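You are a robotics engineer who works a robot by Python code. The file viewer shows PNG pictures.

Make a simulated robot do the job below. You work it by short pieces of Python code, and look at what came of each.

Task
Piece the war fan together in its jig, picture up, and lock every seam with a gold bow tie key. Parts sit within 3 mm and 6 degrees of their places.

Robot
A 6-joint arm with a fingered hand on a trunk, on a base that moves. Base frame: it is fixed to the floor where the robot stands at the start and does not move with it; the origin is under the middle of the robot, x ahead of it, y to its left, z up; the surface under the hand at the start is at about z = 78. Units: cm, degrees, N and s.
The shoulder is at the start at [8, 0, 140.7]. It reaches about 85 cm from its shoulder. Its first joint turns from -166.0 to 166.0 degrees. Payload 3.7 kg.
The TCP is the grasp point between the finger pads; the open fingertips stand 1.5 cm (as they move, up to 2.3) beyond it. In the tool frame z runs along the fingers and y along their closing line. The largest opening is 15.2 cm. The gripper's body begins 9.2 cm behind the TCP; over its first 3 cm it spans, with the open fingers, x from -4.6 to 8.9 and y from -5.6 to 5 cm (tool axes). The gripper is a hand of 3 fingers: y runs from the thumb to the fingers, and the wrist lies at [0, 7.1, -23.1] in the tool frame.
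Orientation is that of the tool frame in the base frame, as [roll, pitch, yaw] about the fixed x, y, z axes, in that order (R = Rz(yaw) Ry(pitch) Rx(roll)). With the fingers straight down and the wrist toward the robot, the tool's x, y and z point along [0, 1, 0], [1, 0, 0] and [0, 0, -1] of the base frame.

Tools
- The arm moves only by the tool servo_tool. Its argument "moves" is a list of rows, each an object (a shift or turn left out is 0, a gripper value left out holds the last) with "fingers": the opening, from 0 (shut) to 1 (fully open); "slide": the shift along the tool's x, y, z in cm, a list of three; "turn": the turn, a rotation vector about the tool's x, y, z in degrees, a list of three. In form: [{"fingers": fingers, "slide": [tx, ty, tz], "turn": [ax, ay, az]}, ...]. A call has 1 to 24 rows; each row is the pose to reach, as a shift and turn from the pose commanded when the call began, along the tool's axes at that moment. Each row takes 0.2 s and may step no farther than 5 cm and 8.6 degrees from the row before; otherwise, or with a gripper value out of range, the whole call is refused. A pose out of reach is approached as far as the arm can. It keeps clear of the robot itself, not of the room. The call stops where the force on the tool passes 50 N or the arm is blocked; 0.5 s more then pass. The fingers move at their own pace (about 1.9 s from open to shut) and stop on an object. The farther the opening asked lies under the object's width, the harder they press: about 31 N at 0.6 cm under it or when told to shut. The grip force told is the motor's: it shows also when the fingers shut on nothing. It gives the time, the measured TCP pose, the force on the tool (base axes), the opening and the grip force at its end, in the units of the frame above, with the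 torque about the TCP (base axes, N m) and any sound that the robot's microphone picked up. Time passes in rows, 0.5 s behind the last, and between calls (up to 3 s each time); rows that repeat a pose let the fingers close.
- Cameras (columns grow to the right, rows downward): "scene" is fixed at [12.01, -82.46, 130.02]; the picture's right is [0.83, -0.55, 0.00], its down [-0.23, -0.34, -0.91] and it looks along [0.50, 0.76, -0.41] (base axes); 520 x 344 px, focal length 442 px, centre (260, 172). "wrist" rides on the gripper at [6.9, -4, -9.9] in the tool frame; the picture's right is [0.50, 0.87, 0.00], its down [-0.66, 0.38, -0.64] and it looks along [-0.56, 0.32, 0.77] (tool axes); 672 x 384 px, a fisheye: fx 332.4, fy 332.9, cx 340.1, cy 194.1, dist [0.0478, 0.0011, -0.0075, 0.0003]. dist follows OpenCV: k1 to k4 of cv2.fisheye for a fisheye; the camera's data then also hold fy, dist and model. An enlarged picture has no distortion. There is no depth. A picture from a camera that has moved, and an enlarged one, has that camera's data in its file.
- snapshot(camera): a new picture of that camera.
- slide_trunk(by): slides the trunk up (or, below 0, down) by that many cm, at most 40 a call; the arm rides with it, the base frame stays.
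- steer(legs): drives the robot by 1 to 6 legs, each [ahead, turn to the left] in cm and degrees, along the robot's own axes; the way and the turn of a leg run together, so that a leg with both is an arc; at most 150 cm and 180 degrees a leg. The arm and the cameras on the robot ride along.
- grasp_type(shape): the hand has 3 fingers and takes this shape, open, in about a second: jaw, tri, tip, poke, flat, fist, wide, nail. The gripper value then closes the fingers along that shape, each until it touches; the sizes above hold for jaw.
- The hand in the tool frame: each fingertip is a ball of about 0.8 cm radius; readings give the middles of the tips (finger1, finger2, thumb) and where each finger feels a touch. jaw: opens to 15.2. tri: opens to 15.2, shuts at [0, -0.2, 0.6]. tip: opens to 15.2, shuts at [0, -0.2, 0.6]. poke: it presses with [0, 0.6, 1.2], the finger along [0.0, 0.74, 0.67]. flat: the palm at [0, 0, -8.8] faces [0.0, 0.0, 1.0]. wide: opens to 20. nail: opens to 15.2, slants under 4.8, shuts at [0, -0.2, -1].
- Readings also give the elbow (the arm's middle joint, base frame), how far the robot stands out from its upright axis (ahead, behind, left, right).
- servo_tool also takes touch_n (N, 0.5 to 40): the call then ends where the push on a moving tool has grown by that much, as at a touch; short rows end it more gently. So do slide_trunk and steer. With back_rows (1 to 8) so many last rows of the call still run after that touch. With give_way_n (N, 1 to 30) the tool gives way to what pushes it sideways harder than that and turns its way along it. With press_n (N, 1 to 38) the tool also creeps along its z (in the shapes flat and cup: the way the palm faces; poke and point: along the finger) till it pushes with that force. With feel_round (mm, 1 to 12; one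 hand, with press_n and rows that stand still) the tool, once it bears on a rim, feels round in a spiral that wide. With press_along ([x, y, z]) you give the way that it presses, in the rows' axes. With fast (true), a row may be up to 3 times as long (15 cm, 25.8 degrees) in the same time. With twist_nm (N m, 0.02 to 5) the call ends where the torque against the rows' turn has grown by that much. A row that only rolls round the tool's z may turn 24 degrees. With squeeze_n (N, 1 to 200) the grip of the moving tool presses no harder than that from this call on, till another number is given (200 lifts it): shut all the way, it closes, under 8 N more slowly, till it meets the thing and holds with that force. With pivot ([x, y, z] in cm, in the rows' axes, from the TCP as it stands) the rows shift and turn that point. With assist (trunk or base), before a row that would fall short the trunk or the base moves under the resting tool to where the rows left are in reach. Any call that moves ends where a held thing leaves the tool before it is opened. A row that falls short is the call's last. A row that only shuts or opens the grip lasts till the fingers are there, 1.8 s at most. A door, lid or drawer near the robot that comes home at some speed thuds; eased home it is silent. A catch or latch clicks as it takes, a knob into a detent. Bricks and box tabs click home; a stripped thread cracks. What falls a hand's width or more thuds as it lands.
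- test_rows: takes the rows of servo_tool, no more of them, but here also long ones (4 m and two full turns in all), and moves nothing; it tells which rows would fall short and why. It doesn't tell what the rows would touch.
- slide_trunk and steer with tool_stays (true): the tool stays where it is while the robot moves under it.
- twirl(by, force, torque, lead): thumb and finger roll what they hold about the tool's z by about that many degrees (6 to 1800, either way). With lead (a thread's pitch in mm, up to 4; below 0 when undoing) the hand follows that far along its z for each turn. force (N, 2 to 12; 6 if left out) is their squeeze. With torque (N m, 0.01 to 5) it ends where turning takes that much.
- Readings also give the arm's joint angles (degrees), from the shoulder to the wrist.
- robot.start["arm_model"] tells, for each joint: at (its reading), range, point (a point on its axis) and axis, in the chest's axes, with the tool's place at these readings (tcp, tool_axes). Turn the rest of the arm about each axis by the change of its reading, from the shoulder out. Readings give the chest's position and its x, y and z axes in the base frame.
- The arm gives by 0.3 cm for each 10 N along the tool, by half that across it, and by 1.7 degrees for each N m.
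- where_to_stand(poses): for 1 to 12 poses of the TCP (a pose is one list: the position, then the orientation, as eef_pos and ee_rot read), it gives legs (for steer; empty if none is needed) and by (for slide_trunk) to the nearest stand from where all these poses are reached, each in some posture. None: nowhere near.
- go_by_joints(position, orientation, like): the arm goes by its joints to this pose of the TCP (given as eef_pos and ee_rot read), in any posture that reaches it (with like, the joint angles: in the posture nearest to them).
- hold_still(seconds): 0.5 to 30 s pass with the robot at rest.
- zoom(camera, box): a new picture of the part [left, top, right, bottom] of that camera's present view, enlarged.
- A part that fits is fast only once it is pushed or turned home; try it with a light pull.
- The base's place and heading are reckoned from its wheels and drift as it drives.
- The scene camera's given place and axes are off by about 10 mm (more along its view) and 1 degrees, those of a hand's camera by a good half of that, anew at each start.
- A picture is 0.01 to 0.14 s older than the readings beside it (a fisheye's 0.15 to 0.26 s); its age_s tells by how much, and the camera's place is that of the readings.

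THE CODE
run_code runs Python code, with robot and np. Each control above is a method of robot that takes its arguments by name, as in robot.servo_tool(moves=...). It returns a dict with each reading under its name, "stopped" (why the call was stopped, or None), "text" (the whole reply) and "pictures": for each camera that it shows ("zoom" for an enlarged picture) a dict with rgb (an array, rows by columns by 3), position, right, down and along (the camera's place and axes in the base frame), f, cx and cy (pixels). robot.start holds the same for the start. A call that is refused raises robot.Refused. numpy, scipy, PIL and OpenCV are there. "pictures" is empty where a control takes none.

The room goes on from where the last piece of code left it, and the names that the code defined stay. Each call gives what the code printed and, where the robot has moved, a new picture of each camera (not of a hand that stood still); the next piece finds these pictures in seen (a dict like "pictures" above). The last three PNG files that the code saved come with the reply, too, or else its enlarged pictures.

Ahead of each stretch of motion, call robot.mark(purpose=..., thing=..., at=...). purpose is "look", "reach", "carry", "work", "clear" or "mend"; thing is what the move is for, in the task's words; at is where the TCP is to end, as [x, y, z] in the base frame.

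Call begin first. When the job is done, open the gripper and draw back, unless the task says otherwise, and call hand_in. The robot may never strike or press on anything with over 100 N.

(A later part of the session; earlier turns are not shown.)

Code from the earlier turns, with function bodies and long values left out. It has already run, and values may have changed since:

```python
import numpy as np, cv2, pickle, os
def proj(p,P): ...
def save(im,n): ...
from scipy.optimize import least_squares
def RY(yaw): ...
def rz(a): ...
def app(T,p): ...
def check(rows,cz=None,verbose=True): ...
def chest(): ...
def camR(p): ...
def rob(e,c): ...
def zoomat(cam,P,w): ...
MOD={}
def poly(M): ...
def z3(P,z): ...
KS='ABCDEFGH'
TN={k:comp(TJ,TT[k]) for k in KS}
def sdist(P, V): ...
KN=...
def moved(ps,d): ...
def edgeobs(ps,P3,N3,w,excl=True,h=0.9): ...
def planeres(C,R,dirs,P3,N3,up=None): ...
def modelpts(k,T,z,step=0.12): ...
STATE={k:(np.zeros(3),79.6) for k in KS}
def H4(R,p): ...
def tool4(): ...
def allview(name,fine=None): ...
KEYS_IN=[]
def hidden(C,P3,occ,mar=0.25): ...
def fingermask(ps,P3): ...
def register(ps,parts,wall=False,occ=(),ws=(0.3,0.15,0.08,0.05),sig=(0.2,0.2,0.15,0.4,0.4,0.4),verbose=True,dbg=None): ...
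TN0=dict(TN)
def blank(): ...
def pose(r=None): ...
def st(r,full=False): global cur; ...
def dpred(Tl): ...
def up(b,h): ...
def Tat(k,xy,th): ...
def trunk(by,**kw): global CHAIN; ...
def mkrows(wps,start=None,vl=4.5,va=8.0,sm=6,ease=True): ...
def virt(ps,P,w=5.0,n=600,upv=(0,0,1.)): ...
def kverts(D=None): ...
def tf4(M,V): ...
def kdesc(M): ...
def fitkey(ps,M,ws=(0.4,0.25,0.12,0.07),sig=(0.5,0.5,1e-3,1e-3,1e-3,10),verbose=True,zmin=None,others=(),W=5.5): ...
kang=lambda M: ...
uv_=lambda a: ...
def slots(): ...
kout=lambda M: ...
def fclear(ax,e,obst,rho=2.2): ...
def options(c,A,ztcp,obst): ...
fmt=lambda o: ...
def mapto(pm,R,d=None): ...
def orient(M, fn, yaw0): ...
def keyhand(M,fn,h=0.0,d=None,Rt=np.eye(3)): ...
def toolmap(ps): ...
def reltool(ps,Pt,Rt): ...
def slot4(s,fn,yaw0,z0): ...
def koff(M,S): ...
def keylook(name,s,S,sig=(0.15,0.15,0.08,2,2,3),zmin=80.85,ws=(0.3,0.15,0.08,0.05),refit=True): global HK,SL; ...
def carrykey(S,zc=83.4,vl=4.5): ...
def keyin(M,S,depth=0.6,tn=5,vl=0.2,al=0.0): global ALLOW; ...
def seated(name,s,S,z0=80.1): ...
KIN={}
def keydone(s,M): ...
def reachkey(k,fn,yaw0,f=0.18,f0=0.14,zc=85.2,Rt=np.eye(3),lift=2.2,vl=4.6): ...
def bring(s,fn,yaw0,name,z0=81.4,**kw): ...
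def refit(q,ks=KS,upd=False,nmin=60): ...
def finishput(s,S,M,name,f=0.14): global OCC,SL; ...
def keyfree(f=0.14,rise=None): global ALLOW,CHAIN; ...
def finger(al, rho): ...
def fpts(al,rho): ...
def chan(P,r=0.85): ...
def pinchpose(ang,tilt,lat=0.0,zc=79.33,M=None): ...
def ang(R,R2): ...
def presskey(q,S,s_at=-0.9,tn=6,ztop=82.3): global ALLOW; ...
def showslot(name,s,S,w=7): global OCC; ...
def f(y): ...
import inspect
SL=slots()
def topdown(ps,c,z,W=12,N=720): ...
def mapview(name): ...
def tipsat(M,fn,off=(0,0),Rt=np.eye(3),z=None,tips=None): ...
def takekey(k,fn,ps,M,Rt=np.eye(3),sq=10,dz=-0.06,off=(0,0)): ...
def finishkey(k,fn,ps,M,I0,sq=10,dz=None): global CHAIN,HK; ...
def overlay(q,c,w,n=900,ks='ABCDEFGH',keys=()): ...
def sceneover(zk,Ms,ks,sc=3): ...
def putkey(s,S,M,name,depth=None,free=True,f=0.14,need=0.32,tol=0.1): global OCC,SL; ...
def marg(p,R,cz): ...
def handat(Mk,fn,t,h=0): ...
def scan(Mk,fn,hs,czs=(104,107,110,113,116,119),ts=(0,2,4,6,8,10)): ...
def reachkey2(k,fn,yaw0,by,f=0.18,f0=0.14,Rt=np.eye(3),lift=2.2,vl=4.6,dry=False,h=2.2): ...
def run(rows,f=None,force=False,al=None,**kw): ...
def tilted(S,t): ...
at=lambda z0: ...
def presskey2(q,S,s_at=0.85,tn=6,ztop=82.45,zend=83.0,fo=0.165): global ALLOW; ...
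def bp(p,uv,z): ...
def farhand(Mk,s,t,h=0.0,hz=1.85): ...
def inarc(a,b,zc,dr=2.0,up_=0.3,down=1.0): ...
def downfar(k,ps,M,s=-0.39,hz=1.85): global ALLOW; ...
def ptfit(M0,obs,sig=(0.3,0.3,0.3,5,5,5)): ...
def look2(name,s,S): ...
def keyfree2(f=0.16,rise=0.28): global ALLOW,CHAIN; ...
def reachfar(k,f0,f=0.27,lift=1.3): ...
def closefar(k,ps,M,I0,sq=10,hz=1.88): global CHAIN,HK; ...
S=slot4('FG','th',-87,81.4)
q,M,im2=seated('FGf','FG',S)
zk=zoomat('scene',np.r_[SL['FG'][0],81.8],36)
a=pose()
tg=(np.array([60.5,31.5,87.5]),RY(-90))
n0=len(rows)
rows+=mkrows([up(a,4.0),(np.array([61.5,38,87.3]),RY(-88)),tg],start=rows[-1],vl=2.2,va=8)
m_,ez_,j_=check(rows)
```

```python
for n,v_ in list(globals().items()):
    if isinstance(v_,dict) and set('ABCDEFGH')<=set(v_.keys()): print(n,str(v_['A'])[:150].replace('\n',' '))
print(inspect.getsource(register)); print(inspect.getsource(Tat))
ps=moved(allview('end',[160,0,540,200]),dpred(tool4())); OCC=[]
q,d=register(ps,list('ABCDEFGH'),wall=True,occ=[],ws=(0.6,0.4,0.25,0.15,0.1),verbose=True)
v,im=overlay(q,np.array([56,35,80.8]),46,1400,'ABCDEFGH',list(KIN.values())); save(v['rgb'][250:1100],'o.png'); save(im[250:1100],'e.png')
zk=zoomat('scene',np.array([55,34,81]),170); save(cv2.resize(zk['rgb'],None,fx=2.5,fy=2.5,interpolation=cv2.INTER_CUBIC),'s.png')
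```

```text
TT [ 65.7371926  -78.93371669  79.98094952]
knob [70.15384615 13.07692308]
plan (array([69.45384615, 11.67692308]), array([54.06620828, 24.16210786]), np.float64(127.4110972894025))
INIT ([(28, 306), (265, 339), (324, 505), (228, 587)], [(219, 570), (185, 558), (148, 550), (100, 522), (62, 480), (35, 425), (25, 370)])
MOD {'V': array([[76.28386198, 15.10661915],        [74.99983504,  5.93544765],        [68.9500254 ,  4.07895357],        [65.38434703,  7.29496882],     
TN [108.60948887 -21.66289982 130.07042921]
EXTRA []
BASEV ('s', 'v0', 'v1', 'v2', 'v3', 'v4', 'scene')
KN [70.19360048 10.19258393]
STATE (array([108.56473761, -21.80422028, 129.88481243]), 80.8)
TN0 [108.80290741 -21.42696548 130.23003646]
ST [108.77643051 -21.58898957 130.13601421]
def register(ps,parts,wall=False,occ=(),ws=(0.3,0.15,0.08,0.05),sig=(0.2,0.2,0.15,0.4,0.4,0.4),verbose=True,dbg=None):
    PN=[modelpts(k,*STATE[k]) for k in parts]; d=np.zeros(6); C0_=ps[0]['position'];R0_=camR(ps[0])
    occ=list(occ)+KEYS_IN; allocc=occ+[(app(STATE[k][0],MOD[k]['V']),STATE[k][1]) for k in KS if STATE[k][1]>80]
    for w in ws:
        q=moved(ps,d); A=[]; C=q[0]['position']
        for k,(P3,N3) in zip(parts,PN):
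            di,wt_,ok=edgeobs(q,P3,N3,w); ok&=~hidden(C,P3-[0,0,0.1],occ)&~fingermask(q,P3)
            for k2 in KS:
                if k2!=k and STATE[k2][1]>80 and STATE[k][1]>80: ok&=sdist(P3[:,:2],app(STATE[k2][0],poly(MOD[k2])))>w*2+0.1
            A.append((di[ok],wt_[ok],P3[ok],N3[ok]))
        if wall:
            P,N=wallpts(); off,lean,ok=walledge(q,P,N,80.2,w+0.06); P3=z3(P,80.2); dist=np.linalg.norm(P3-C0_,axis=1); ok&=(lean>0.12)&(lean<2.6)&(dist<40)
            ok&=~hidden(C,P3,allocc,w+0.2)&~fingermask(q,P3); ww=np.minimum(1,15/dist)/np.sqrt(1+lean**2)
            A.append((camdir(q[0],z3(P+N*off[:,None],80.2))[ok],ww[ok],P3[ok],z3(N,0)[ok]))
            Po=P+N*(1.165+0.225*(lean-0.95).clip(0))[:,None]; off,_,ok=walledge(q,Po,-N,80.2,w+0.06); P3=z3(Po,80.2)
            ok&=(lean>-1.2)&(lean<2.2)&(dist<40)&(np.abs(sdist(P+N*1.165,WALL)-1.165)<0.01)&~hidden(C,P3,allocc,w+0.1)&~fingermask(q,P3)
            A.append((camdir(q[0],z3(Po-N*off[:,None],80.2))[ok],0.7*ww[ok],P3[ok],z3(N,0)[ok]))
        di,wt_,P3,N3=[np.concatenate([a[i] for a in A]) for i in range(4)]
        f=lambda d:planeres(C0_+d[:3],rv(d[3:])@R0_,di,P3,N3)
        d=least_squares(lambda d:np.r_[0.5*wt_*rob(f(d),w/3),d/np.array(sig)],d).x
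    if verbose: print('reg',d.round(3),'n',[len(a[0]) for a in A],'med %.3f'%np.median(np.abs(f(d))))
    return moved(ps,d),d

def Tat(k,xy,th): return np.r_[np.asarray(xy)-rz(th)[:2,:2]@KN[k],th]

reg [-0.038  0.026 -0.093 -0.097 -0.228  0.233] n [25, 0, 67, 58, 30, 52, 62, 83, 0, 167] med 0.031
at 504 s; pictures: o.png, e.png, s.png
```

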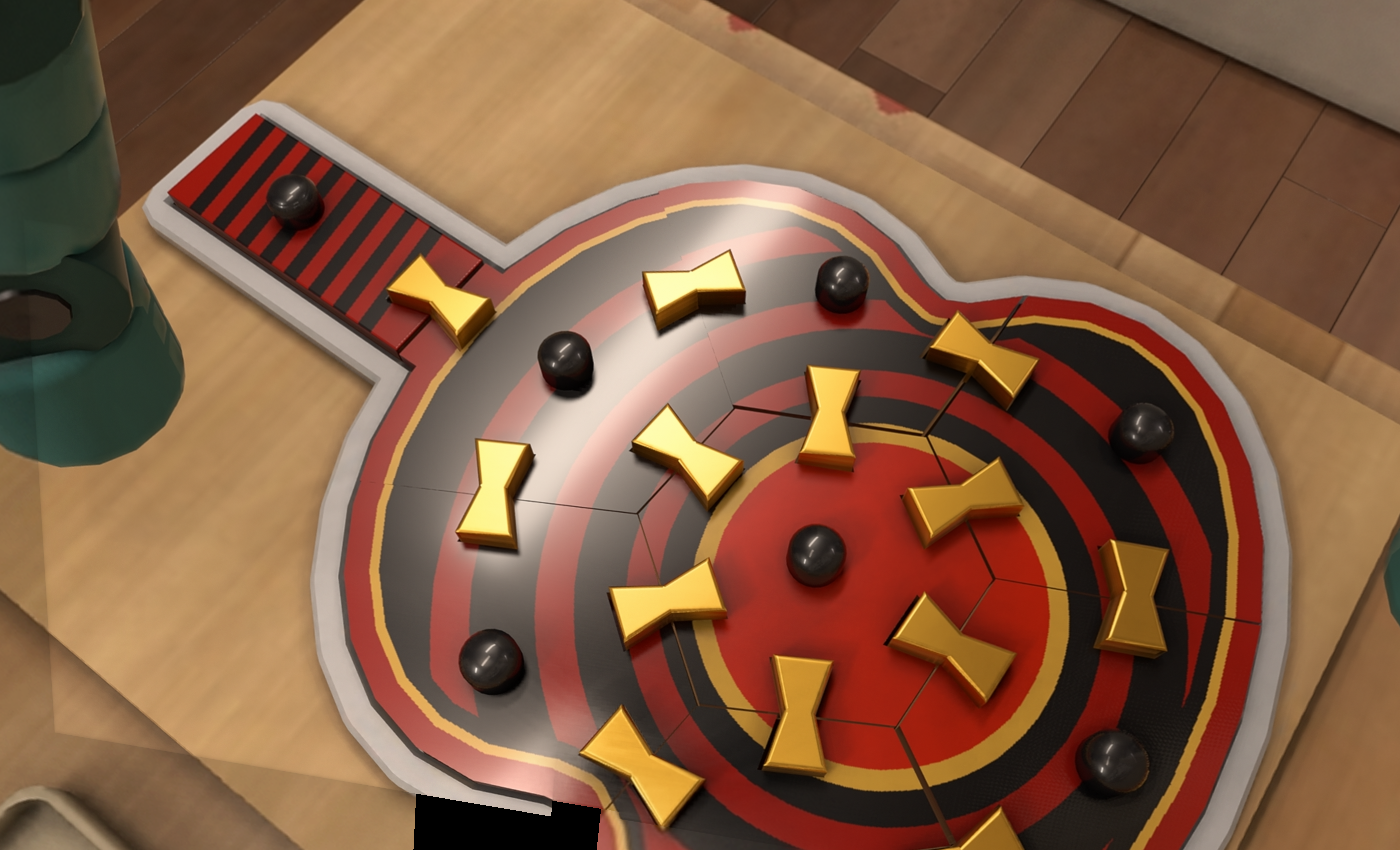

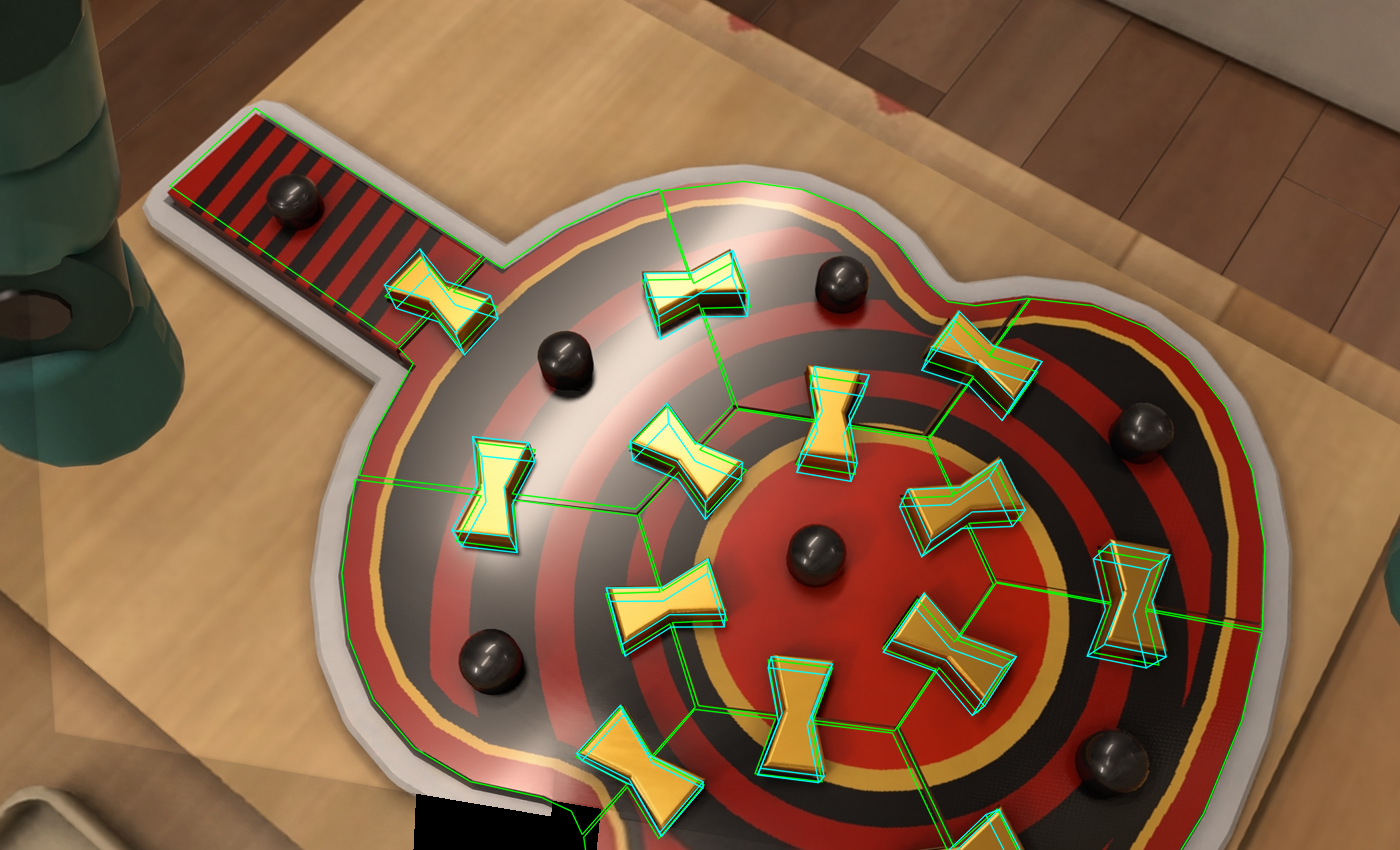

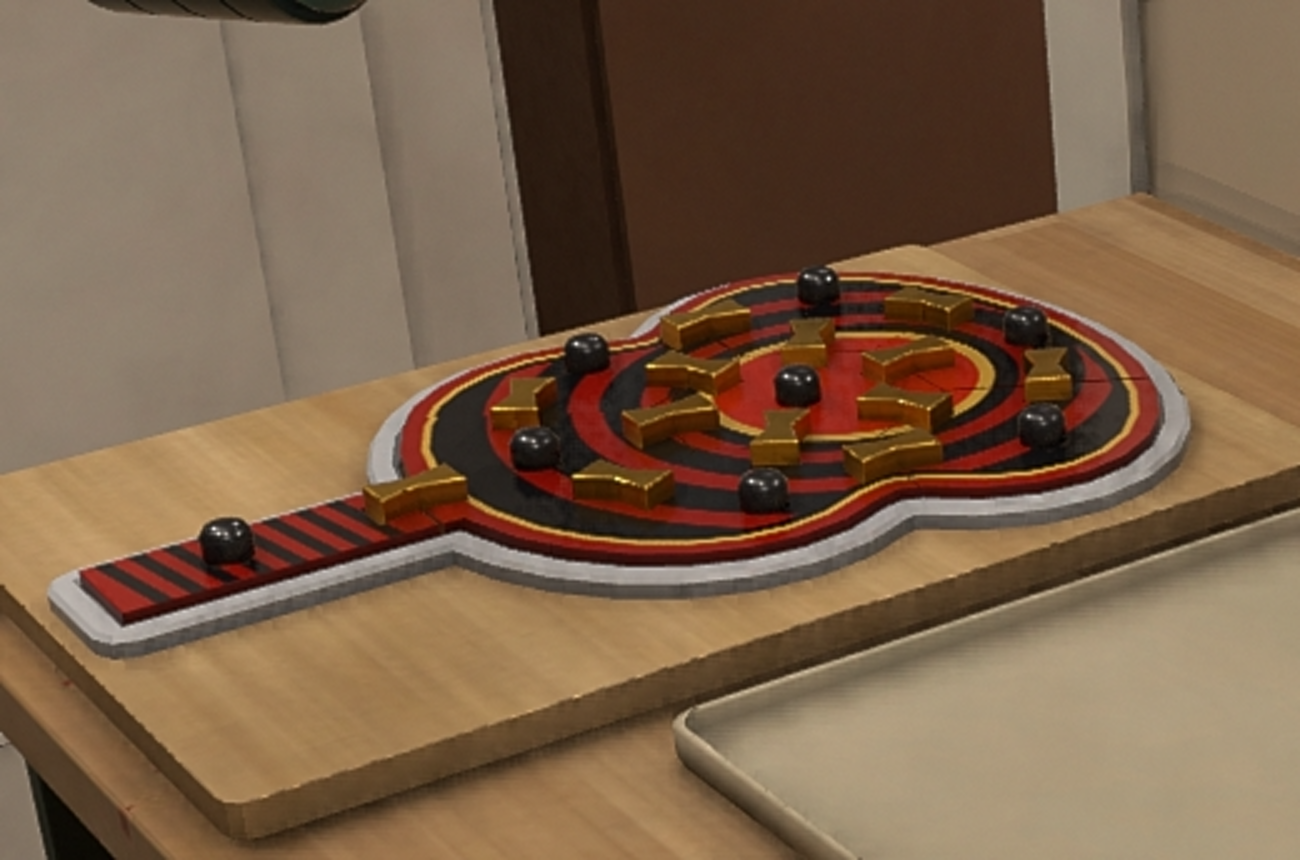

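```python
def refit2(q,k,ws=(0.3,0.2,0.12,0.08)):
    T0=STATE[k][0]; P3,N3=modelpts(k,T0,80.8,0.1); keep=~hidden(q[0]['position'],P3-[0,0,0.1],KEYS_IN)&~fingermask(q,P3); P3,N3=P3[keep],N3[keep]
    c=np.r_[app(T0,KN[k]),80.8]; d=np.zeros(3); C=q[0]['position'];Rc=camR(q[0]); sg=np.array([0.2,0.2,1.5])
    tf=lambda d:((P3-c)@rz(d[2]).T+c+np.r_[d[:2],0],N3@rz(d[2]).T); n=0
    for w in ws:
        P,N=tf(d); di,wt_,ok=edgeobs(q,P,N,w)
        for k2 in KS:
            if k2!=k: ok&=sdist(P[:,:2],app(STATE[k2][0],poly(MOD[k2])))>w+0.08
        n=ok.sum()
        if n<15: break
        f=lambda d:planeres(C,Rc,di[ok],tf(d)[0][ok],tf(d)[1][ok])
        d=least_squares(lambda u:np.r_[0.5*wt_[ok]*rob(f(u*sg),w/3),u],d/sg).x*sg
    return Tat(k,c[:2]+d[:2],T0[2]+d[2]),d,n
print('wall-only registration'); 
qw,dw=register(q,[],wall=True,occ=[],ws=(0.25,0.15,0.1),verbose=True)
for qq,nm in ((q,'all'),(qw,'wall')):
  print(nm)
  for k in KS:
    T,d,n=refit2(qq,k); V=poly(MOD[k]); cen=V.mean(0)
    print(' ',k,'chg',d.round(2),n,'| vs TN',(app(T,cen)-app(TN[k],cen)).round(2),round(T[2]-TN[k][2],1),'| vs TN0',(app(T,cen)-app(TN0[k],cen)).round(2),round(T[2]-TN0[k][2],1),'| state vs TN',(app(STATE[k][0],cen)-app(TN[k],cen)).round(2))
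ims=[]
for s,Mk in KIN.items():
    zk=zoomat('scene',Mk[:3,3]+[0,0,1.2],26); Mn=H4(rz(kang(Mk)),np.r_[Mk[:2,3],80.1]); im=sceneover(zk,[],'',1)
    uv=proj(zk,tf4(Mn,kverts()))[6:]; cv2.polylines(im,[((uv-0.5)*16).round().astype(np.int32)],True,(0,255,255),1,cv2.LINE_AA,4); im=im[60:290,70:450].copy(); cv2.putText(im,s,(5,20),0,0.7,(255,255,255),2); ims.append(im)
ims+=[np.zeros_like(ims[0])]*3; save(np.vstack([np.hstack(ims[i:i+4]) for i in range(0,16,4)]),'s.png'); blank()
```

```text
wall-only registration
reg [ 0.019 -0.096  0.143 -0.049  0.069 -0.288] n [0, 264] med 0.015
all
  A chg [-0.08 -0.04  0.45] 130 | vs TN [ 0.02 -0.01] 0.3 | vs TN0 [-0.04 -0.1 ] 0.1 | state vs TN [0.11 0.03]
  B chg [0. 0. 0.] 0 | vs TN [ 0.1  -0.02] -0.2 | vs TN0 [ 0.11 -0.02] -0.2 | state vs TN [ 0.1  -0.02]
  C chg [ 0.03 -0.04  0.16] 107 | vs TN [0.05 0.03] 0.4 | vs TN0 [0.14 0.03] 0.4 | state vs TN [0.02 0.07]
  D chg [-0.   -0.02 -0.33] 79 | vs TN [ 0.04 -0.02] -0.0 | vs TN0 [ 0.07 -0.12] -0.1 | state vs TN [ 0.03 -0.01]
  E chg [ 0.07 -0.05 -0.72] 101 | vs TN [0.08 0.  ] -0.6 | vs TN0 [-0.    0.02] -0.7 | state vs TN [0.02 0.04]
  F chg [-0.08  0.03  0.41] 107 | vs TN [ 0.02 -0.04] 1.1 | vs TN0 [-0.01  0.04] 1.1 | state vs TN [ 0.1  -0.08]
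  G chg [-0.11  0.06  0.26] 129 | vs TN [-0.1   0.02] 0.8 | vs TN0 [-0.05  0.1 ] 0.9 | state vs TN [ 0.   -0.04]
  H chg [ 0.03 -0.01  0.3 ] 113 | vs TN [-0.03  0.07] 0.4 | vs TN0 [-0.07  0.05] 0.5 | state vs TN [-0.06  0.05]
wall
  A chg [-0.17 -0.1   0.22] 120 | vs TN [-0.06 -0.07] 0.0 | vs TN0 [-0.12 -0.16] -0.1 | state vs TN [0.11 0.03]
  B chg [0. 0. 0.] 0 | vs TN [ 0.1  -0.02] -0.2 | vs TN0 [ 0.11 -0.02] -0.2 | state vs TN [ 0.1  -0.02]
  C chg [ 0.1  -0.03  0.29] 149 | vs TN [0.11 0.04] 0.5 | vs TN0 [0.21 0.04] 0.5 | state vs TN [0.02 0.07]
  D chg [ 0.11 -0.05 -0.19] 107 | vs TN [ 0.15 -0.05] 0.1 | vs TN0 [ 0.18 -0.15] 0.1 | state vs TN [ 0.03 -0.01]
  E chg [ 0.01 -0.04 -1.03] 111 | vs TN [0.02 0.01] -0.9 | vs TN0 [-0.06  0.03] -1.0 | state vs TN [0.02 0.04]
  F chg [-0.03  0.04  0.02] 88 | vs TN [ 0.07 -0.04] 0.7 | vs TN0 [0.04 0.04] 0.7 | state vs TN [ 0.1  -0.08]
  G chg [-0.03  0.03  0.18] 123 | vs TN [-0.02 -0.02] 0.7 | vs TN0 [0.02 0.07] 0.8 | state vs TN [ 0.   -0.04]
  H chg [0.02 0.07 0.02] 111 | vs TN [-0.04  0.12] 0.1 | vs TN0 [-0.08  0.11] 0.2 | state vs TN [-0.06  0.05]
at 504 s; pictures: s.png, o.png
```

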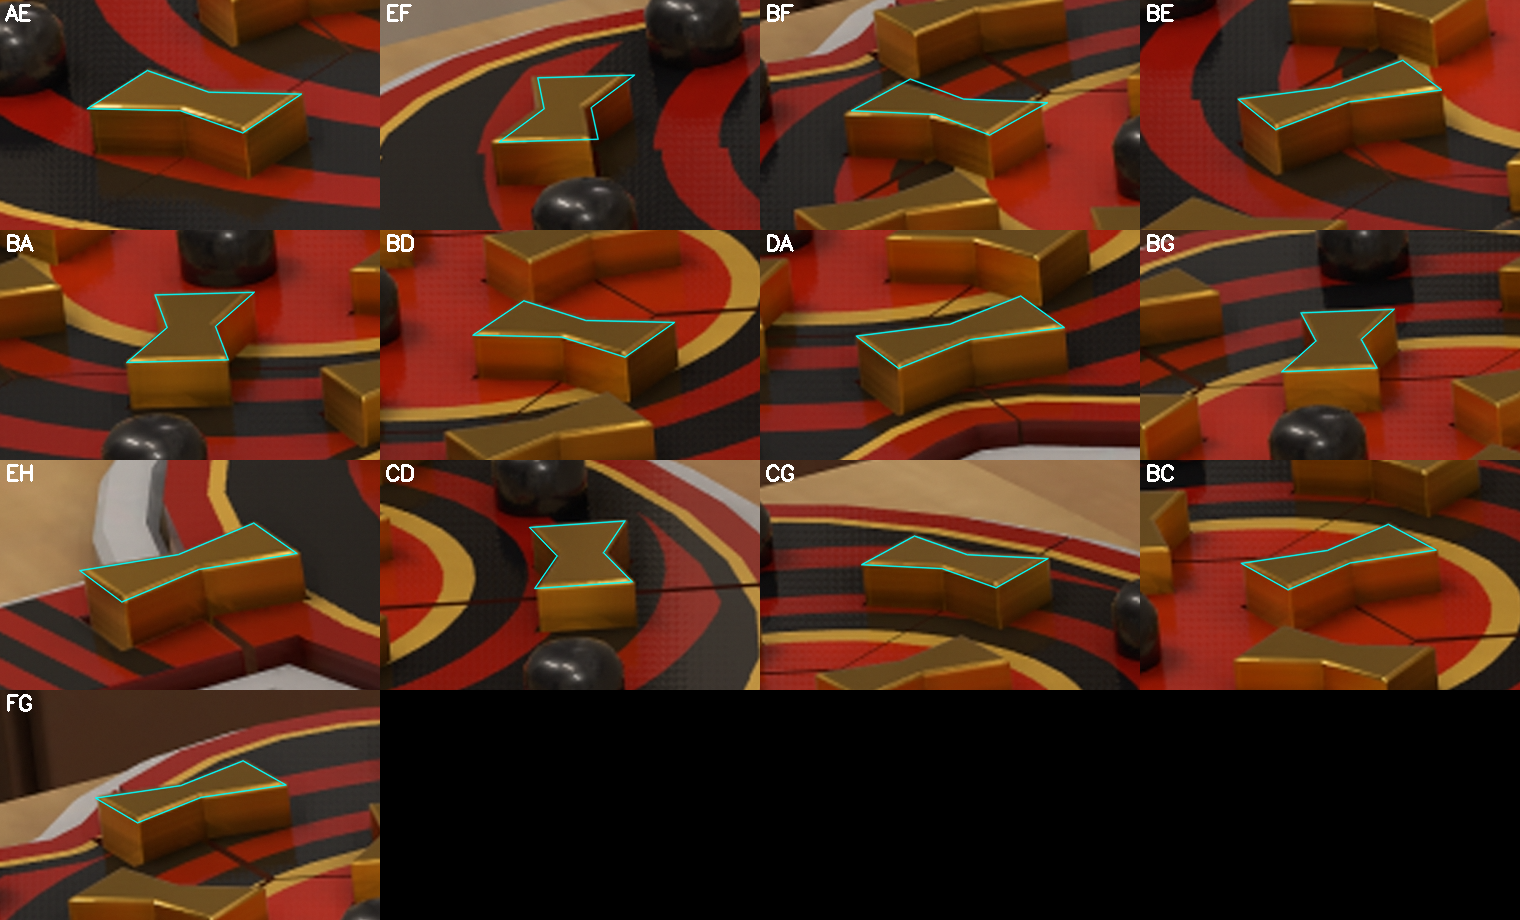

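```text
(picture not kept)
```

```python
ims=[]
for nm,s in (('CGf','BC'),('BGf','BC'),('BGf','CG')):
    pv=mapview(nm); c=SL[s][0]; v=virt(pv,np.r_[c,80.5],5,600); im=np.clip(v['rgb'].astype(float)**0.7*5.6,0,255).astype(np.uint8); im0=im.copy()
    for z_,col in ((80.8,(0,255,0)),(79.93,(0,255,255)),(79.6,(255,0,255))):
        for k in s: cv2.polylines(im,[((proj(v,z3(app(STATE[k][0],poly(MOD[k])),z_))-0.5)*16).round().astype(np.int32)],True,col,1,cv2.LINE_AA,4)
    ims.append(np.vstack([im0,im]))
save(np.hstack(ims),'o.png')
```

```text
at 504 s; pictures: o.png
```

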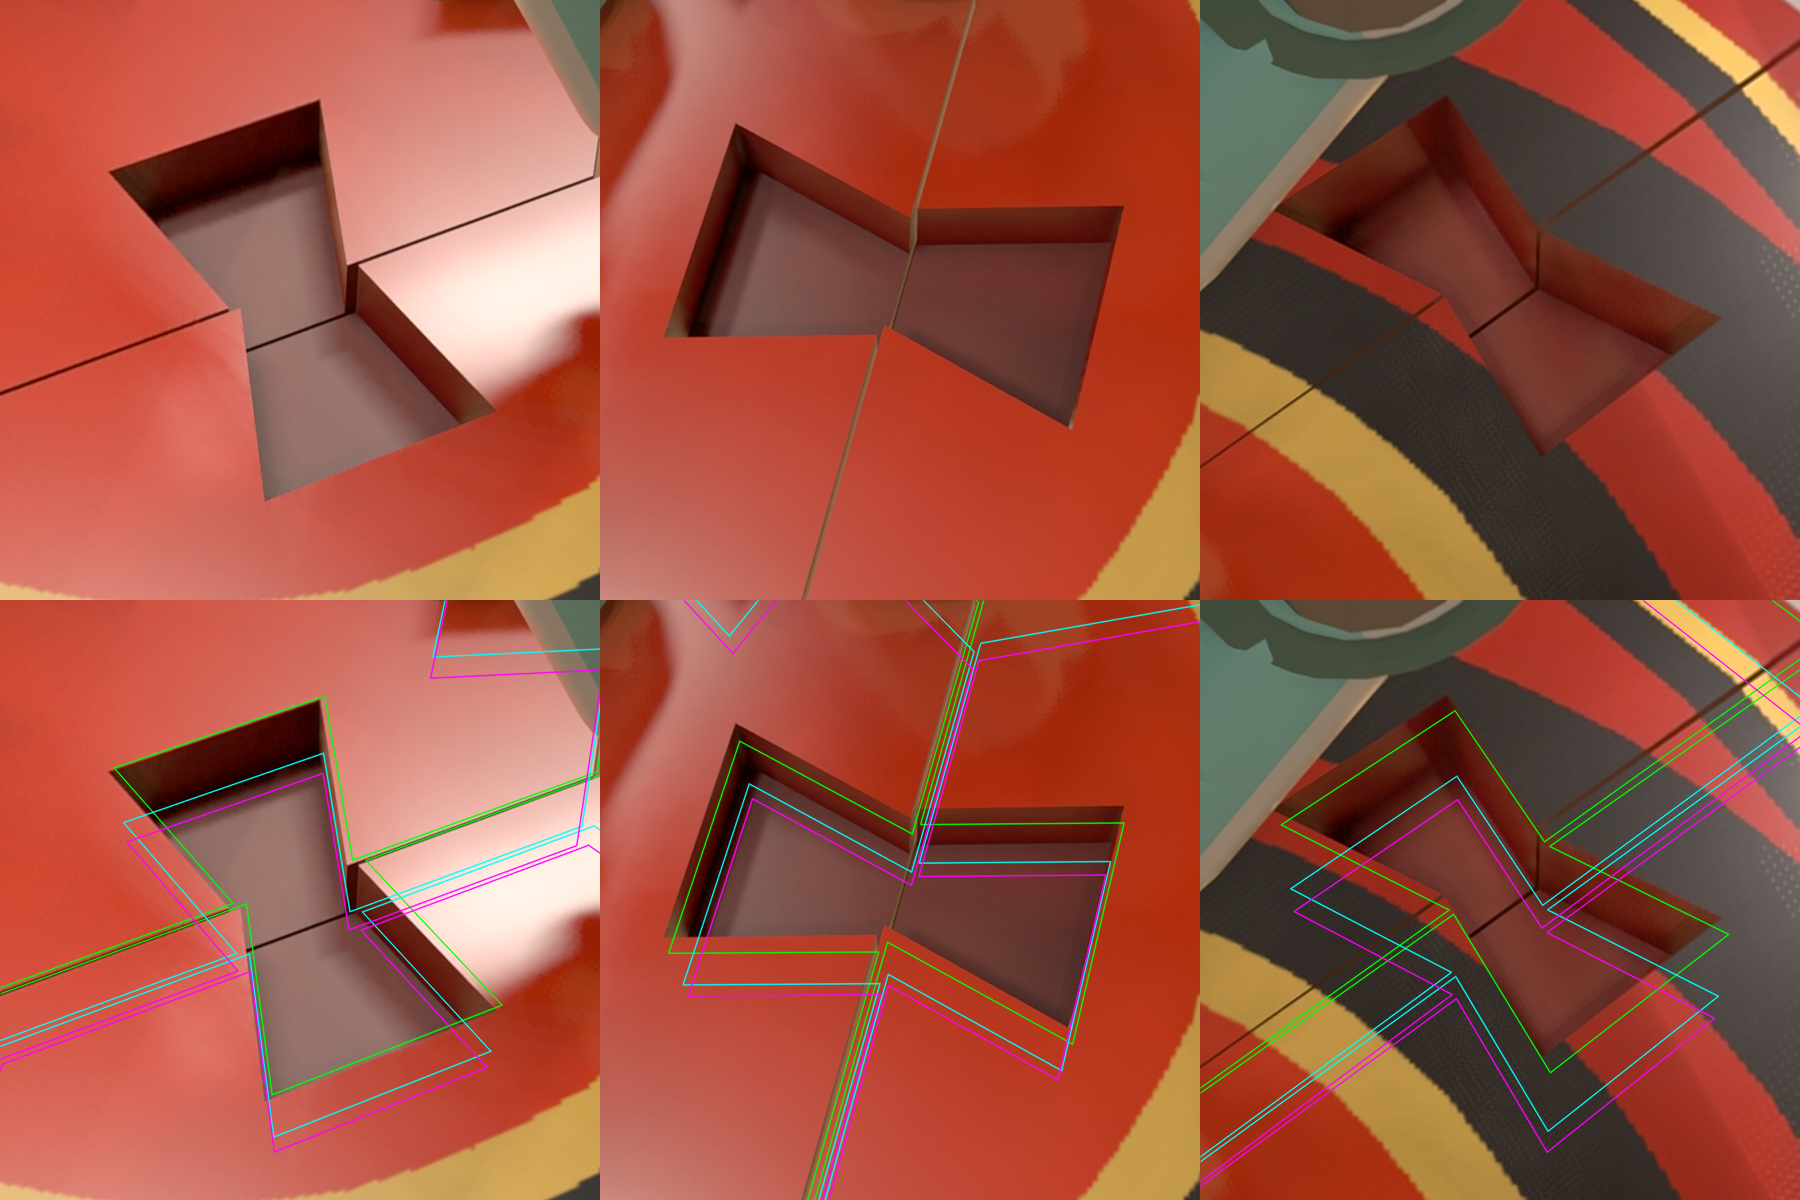

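Request:
hand_in()

```text
Handed in.
```

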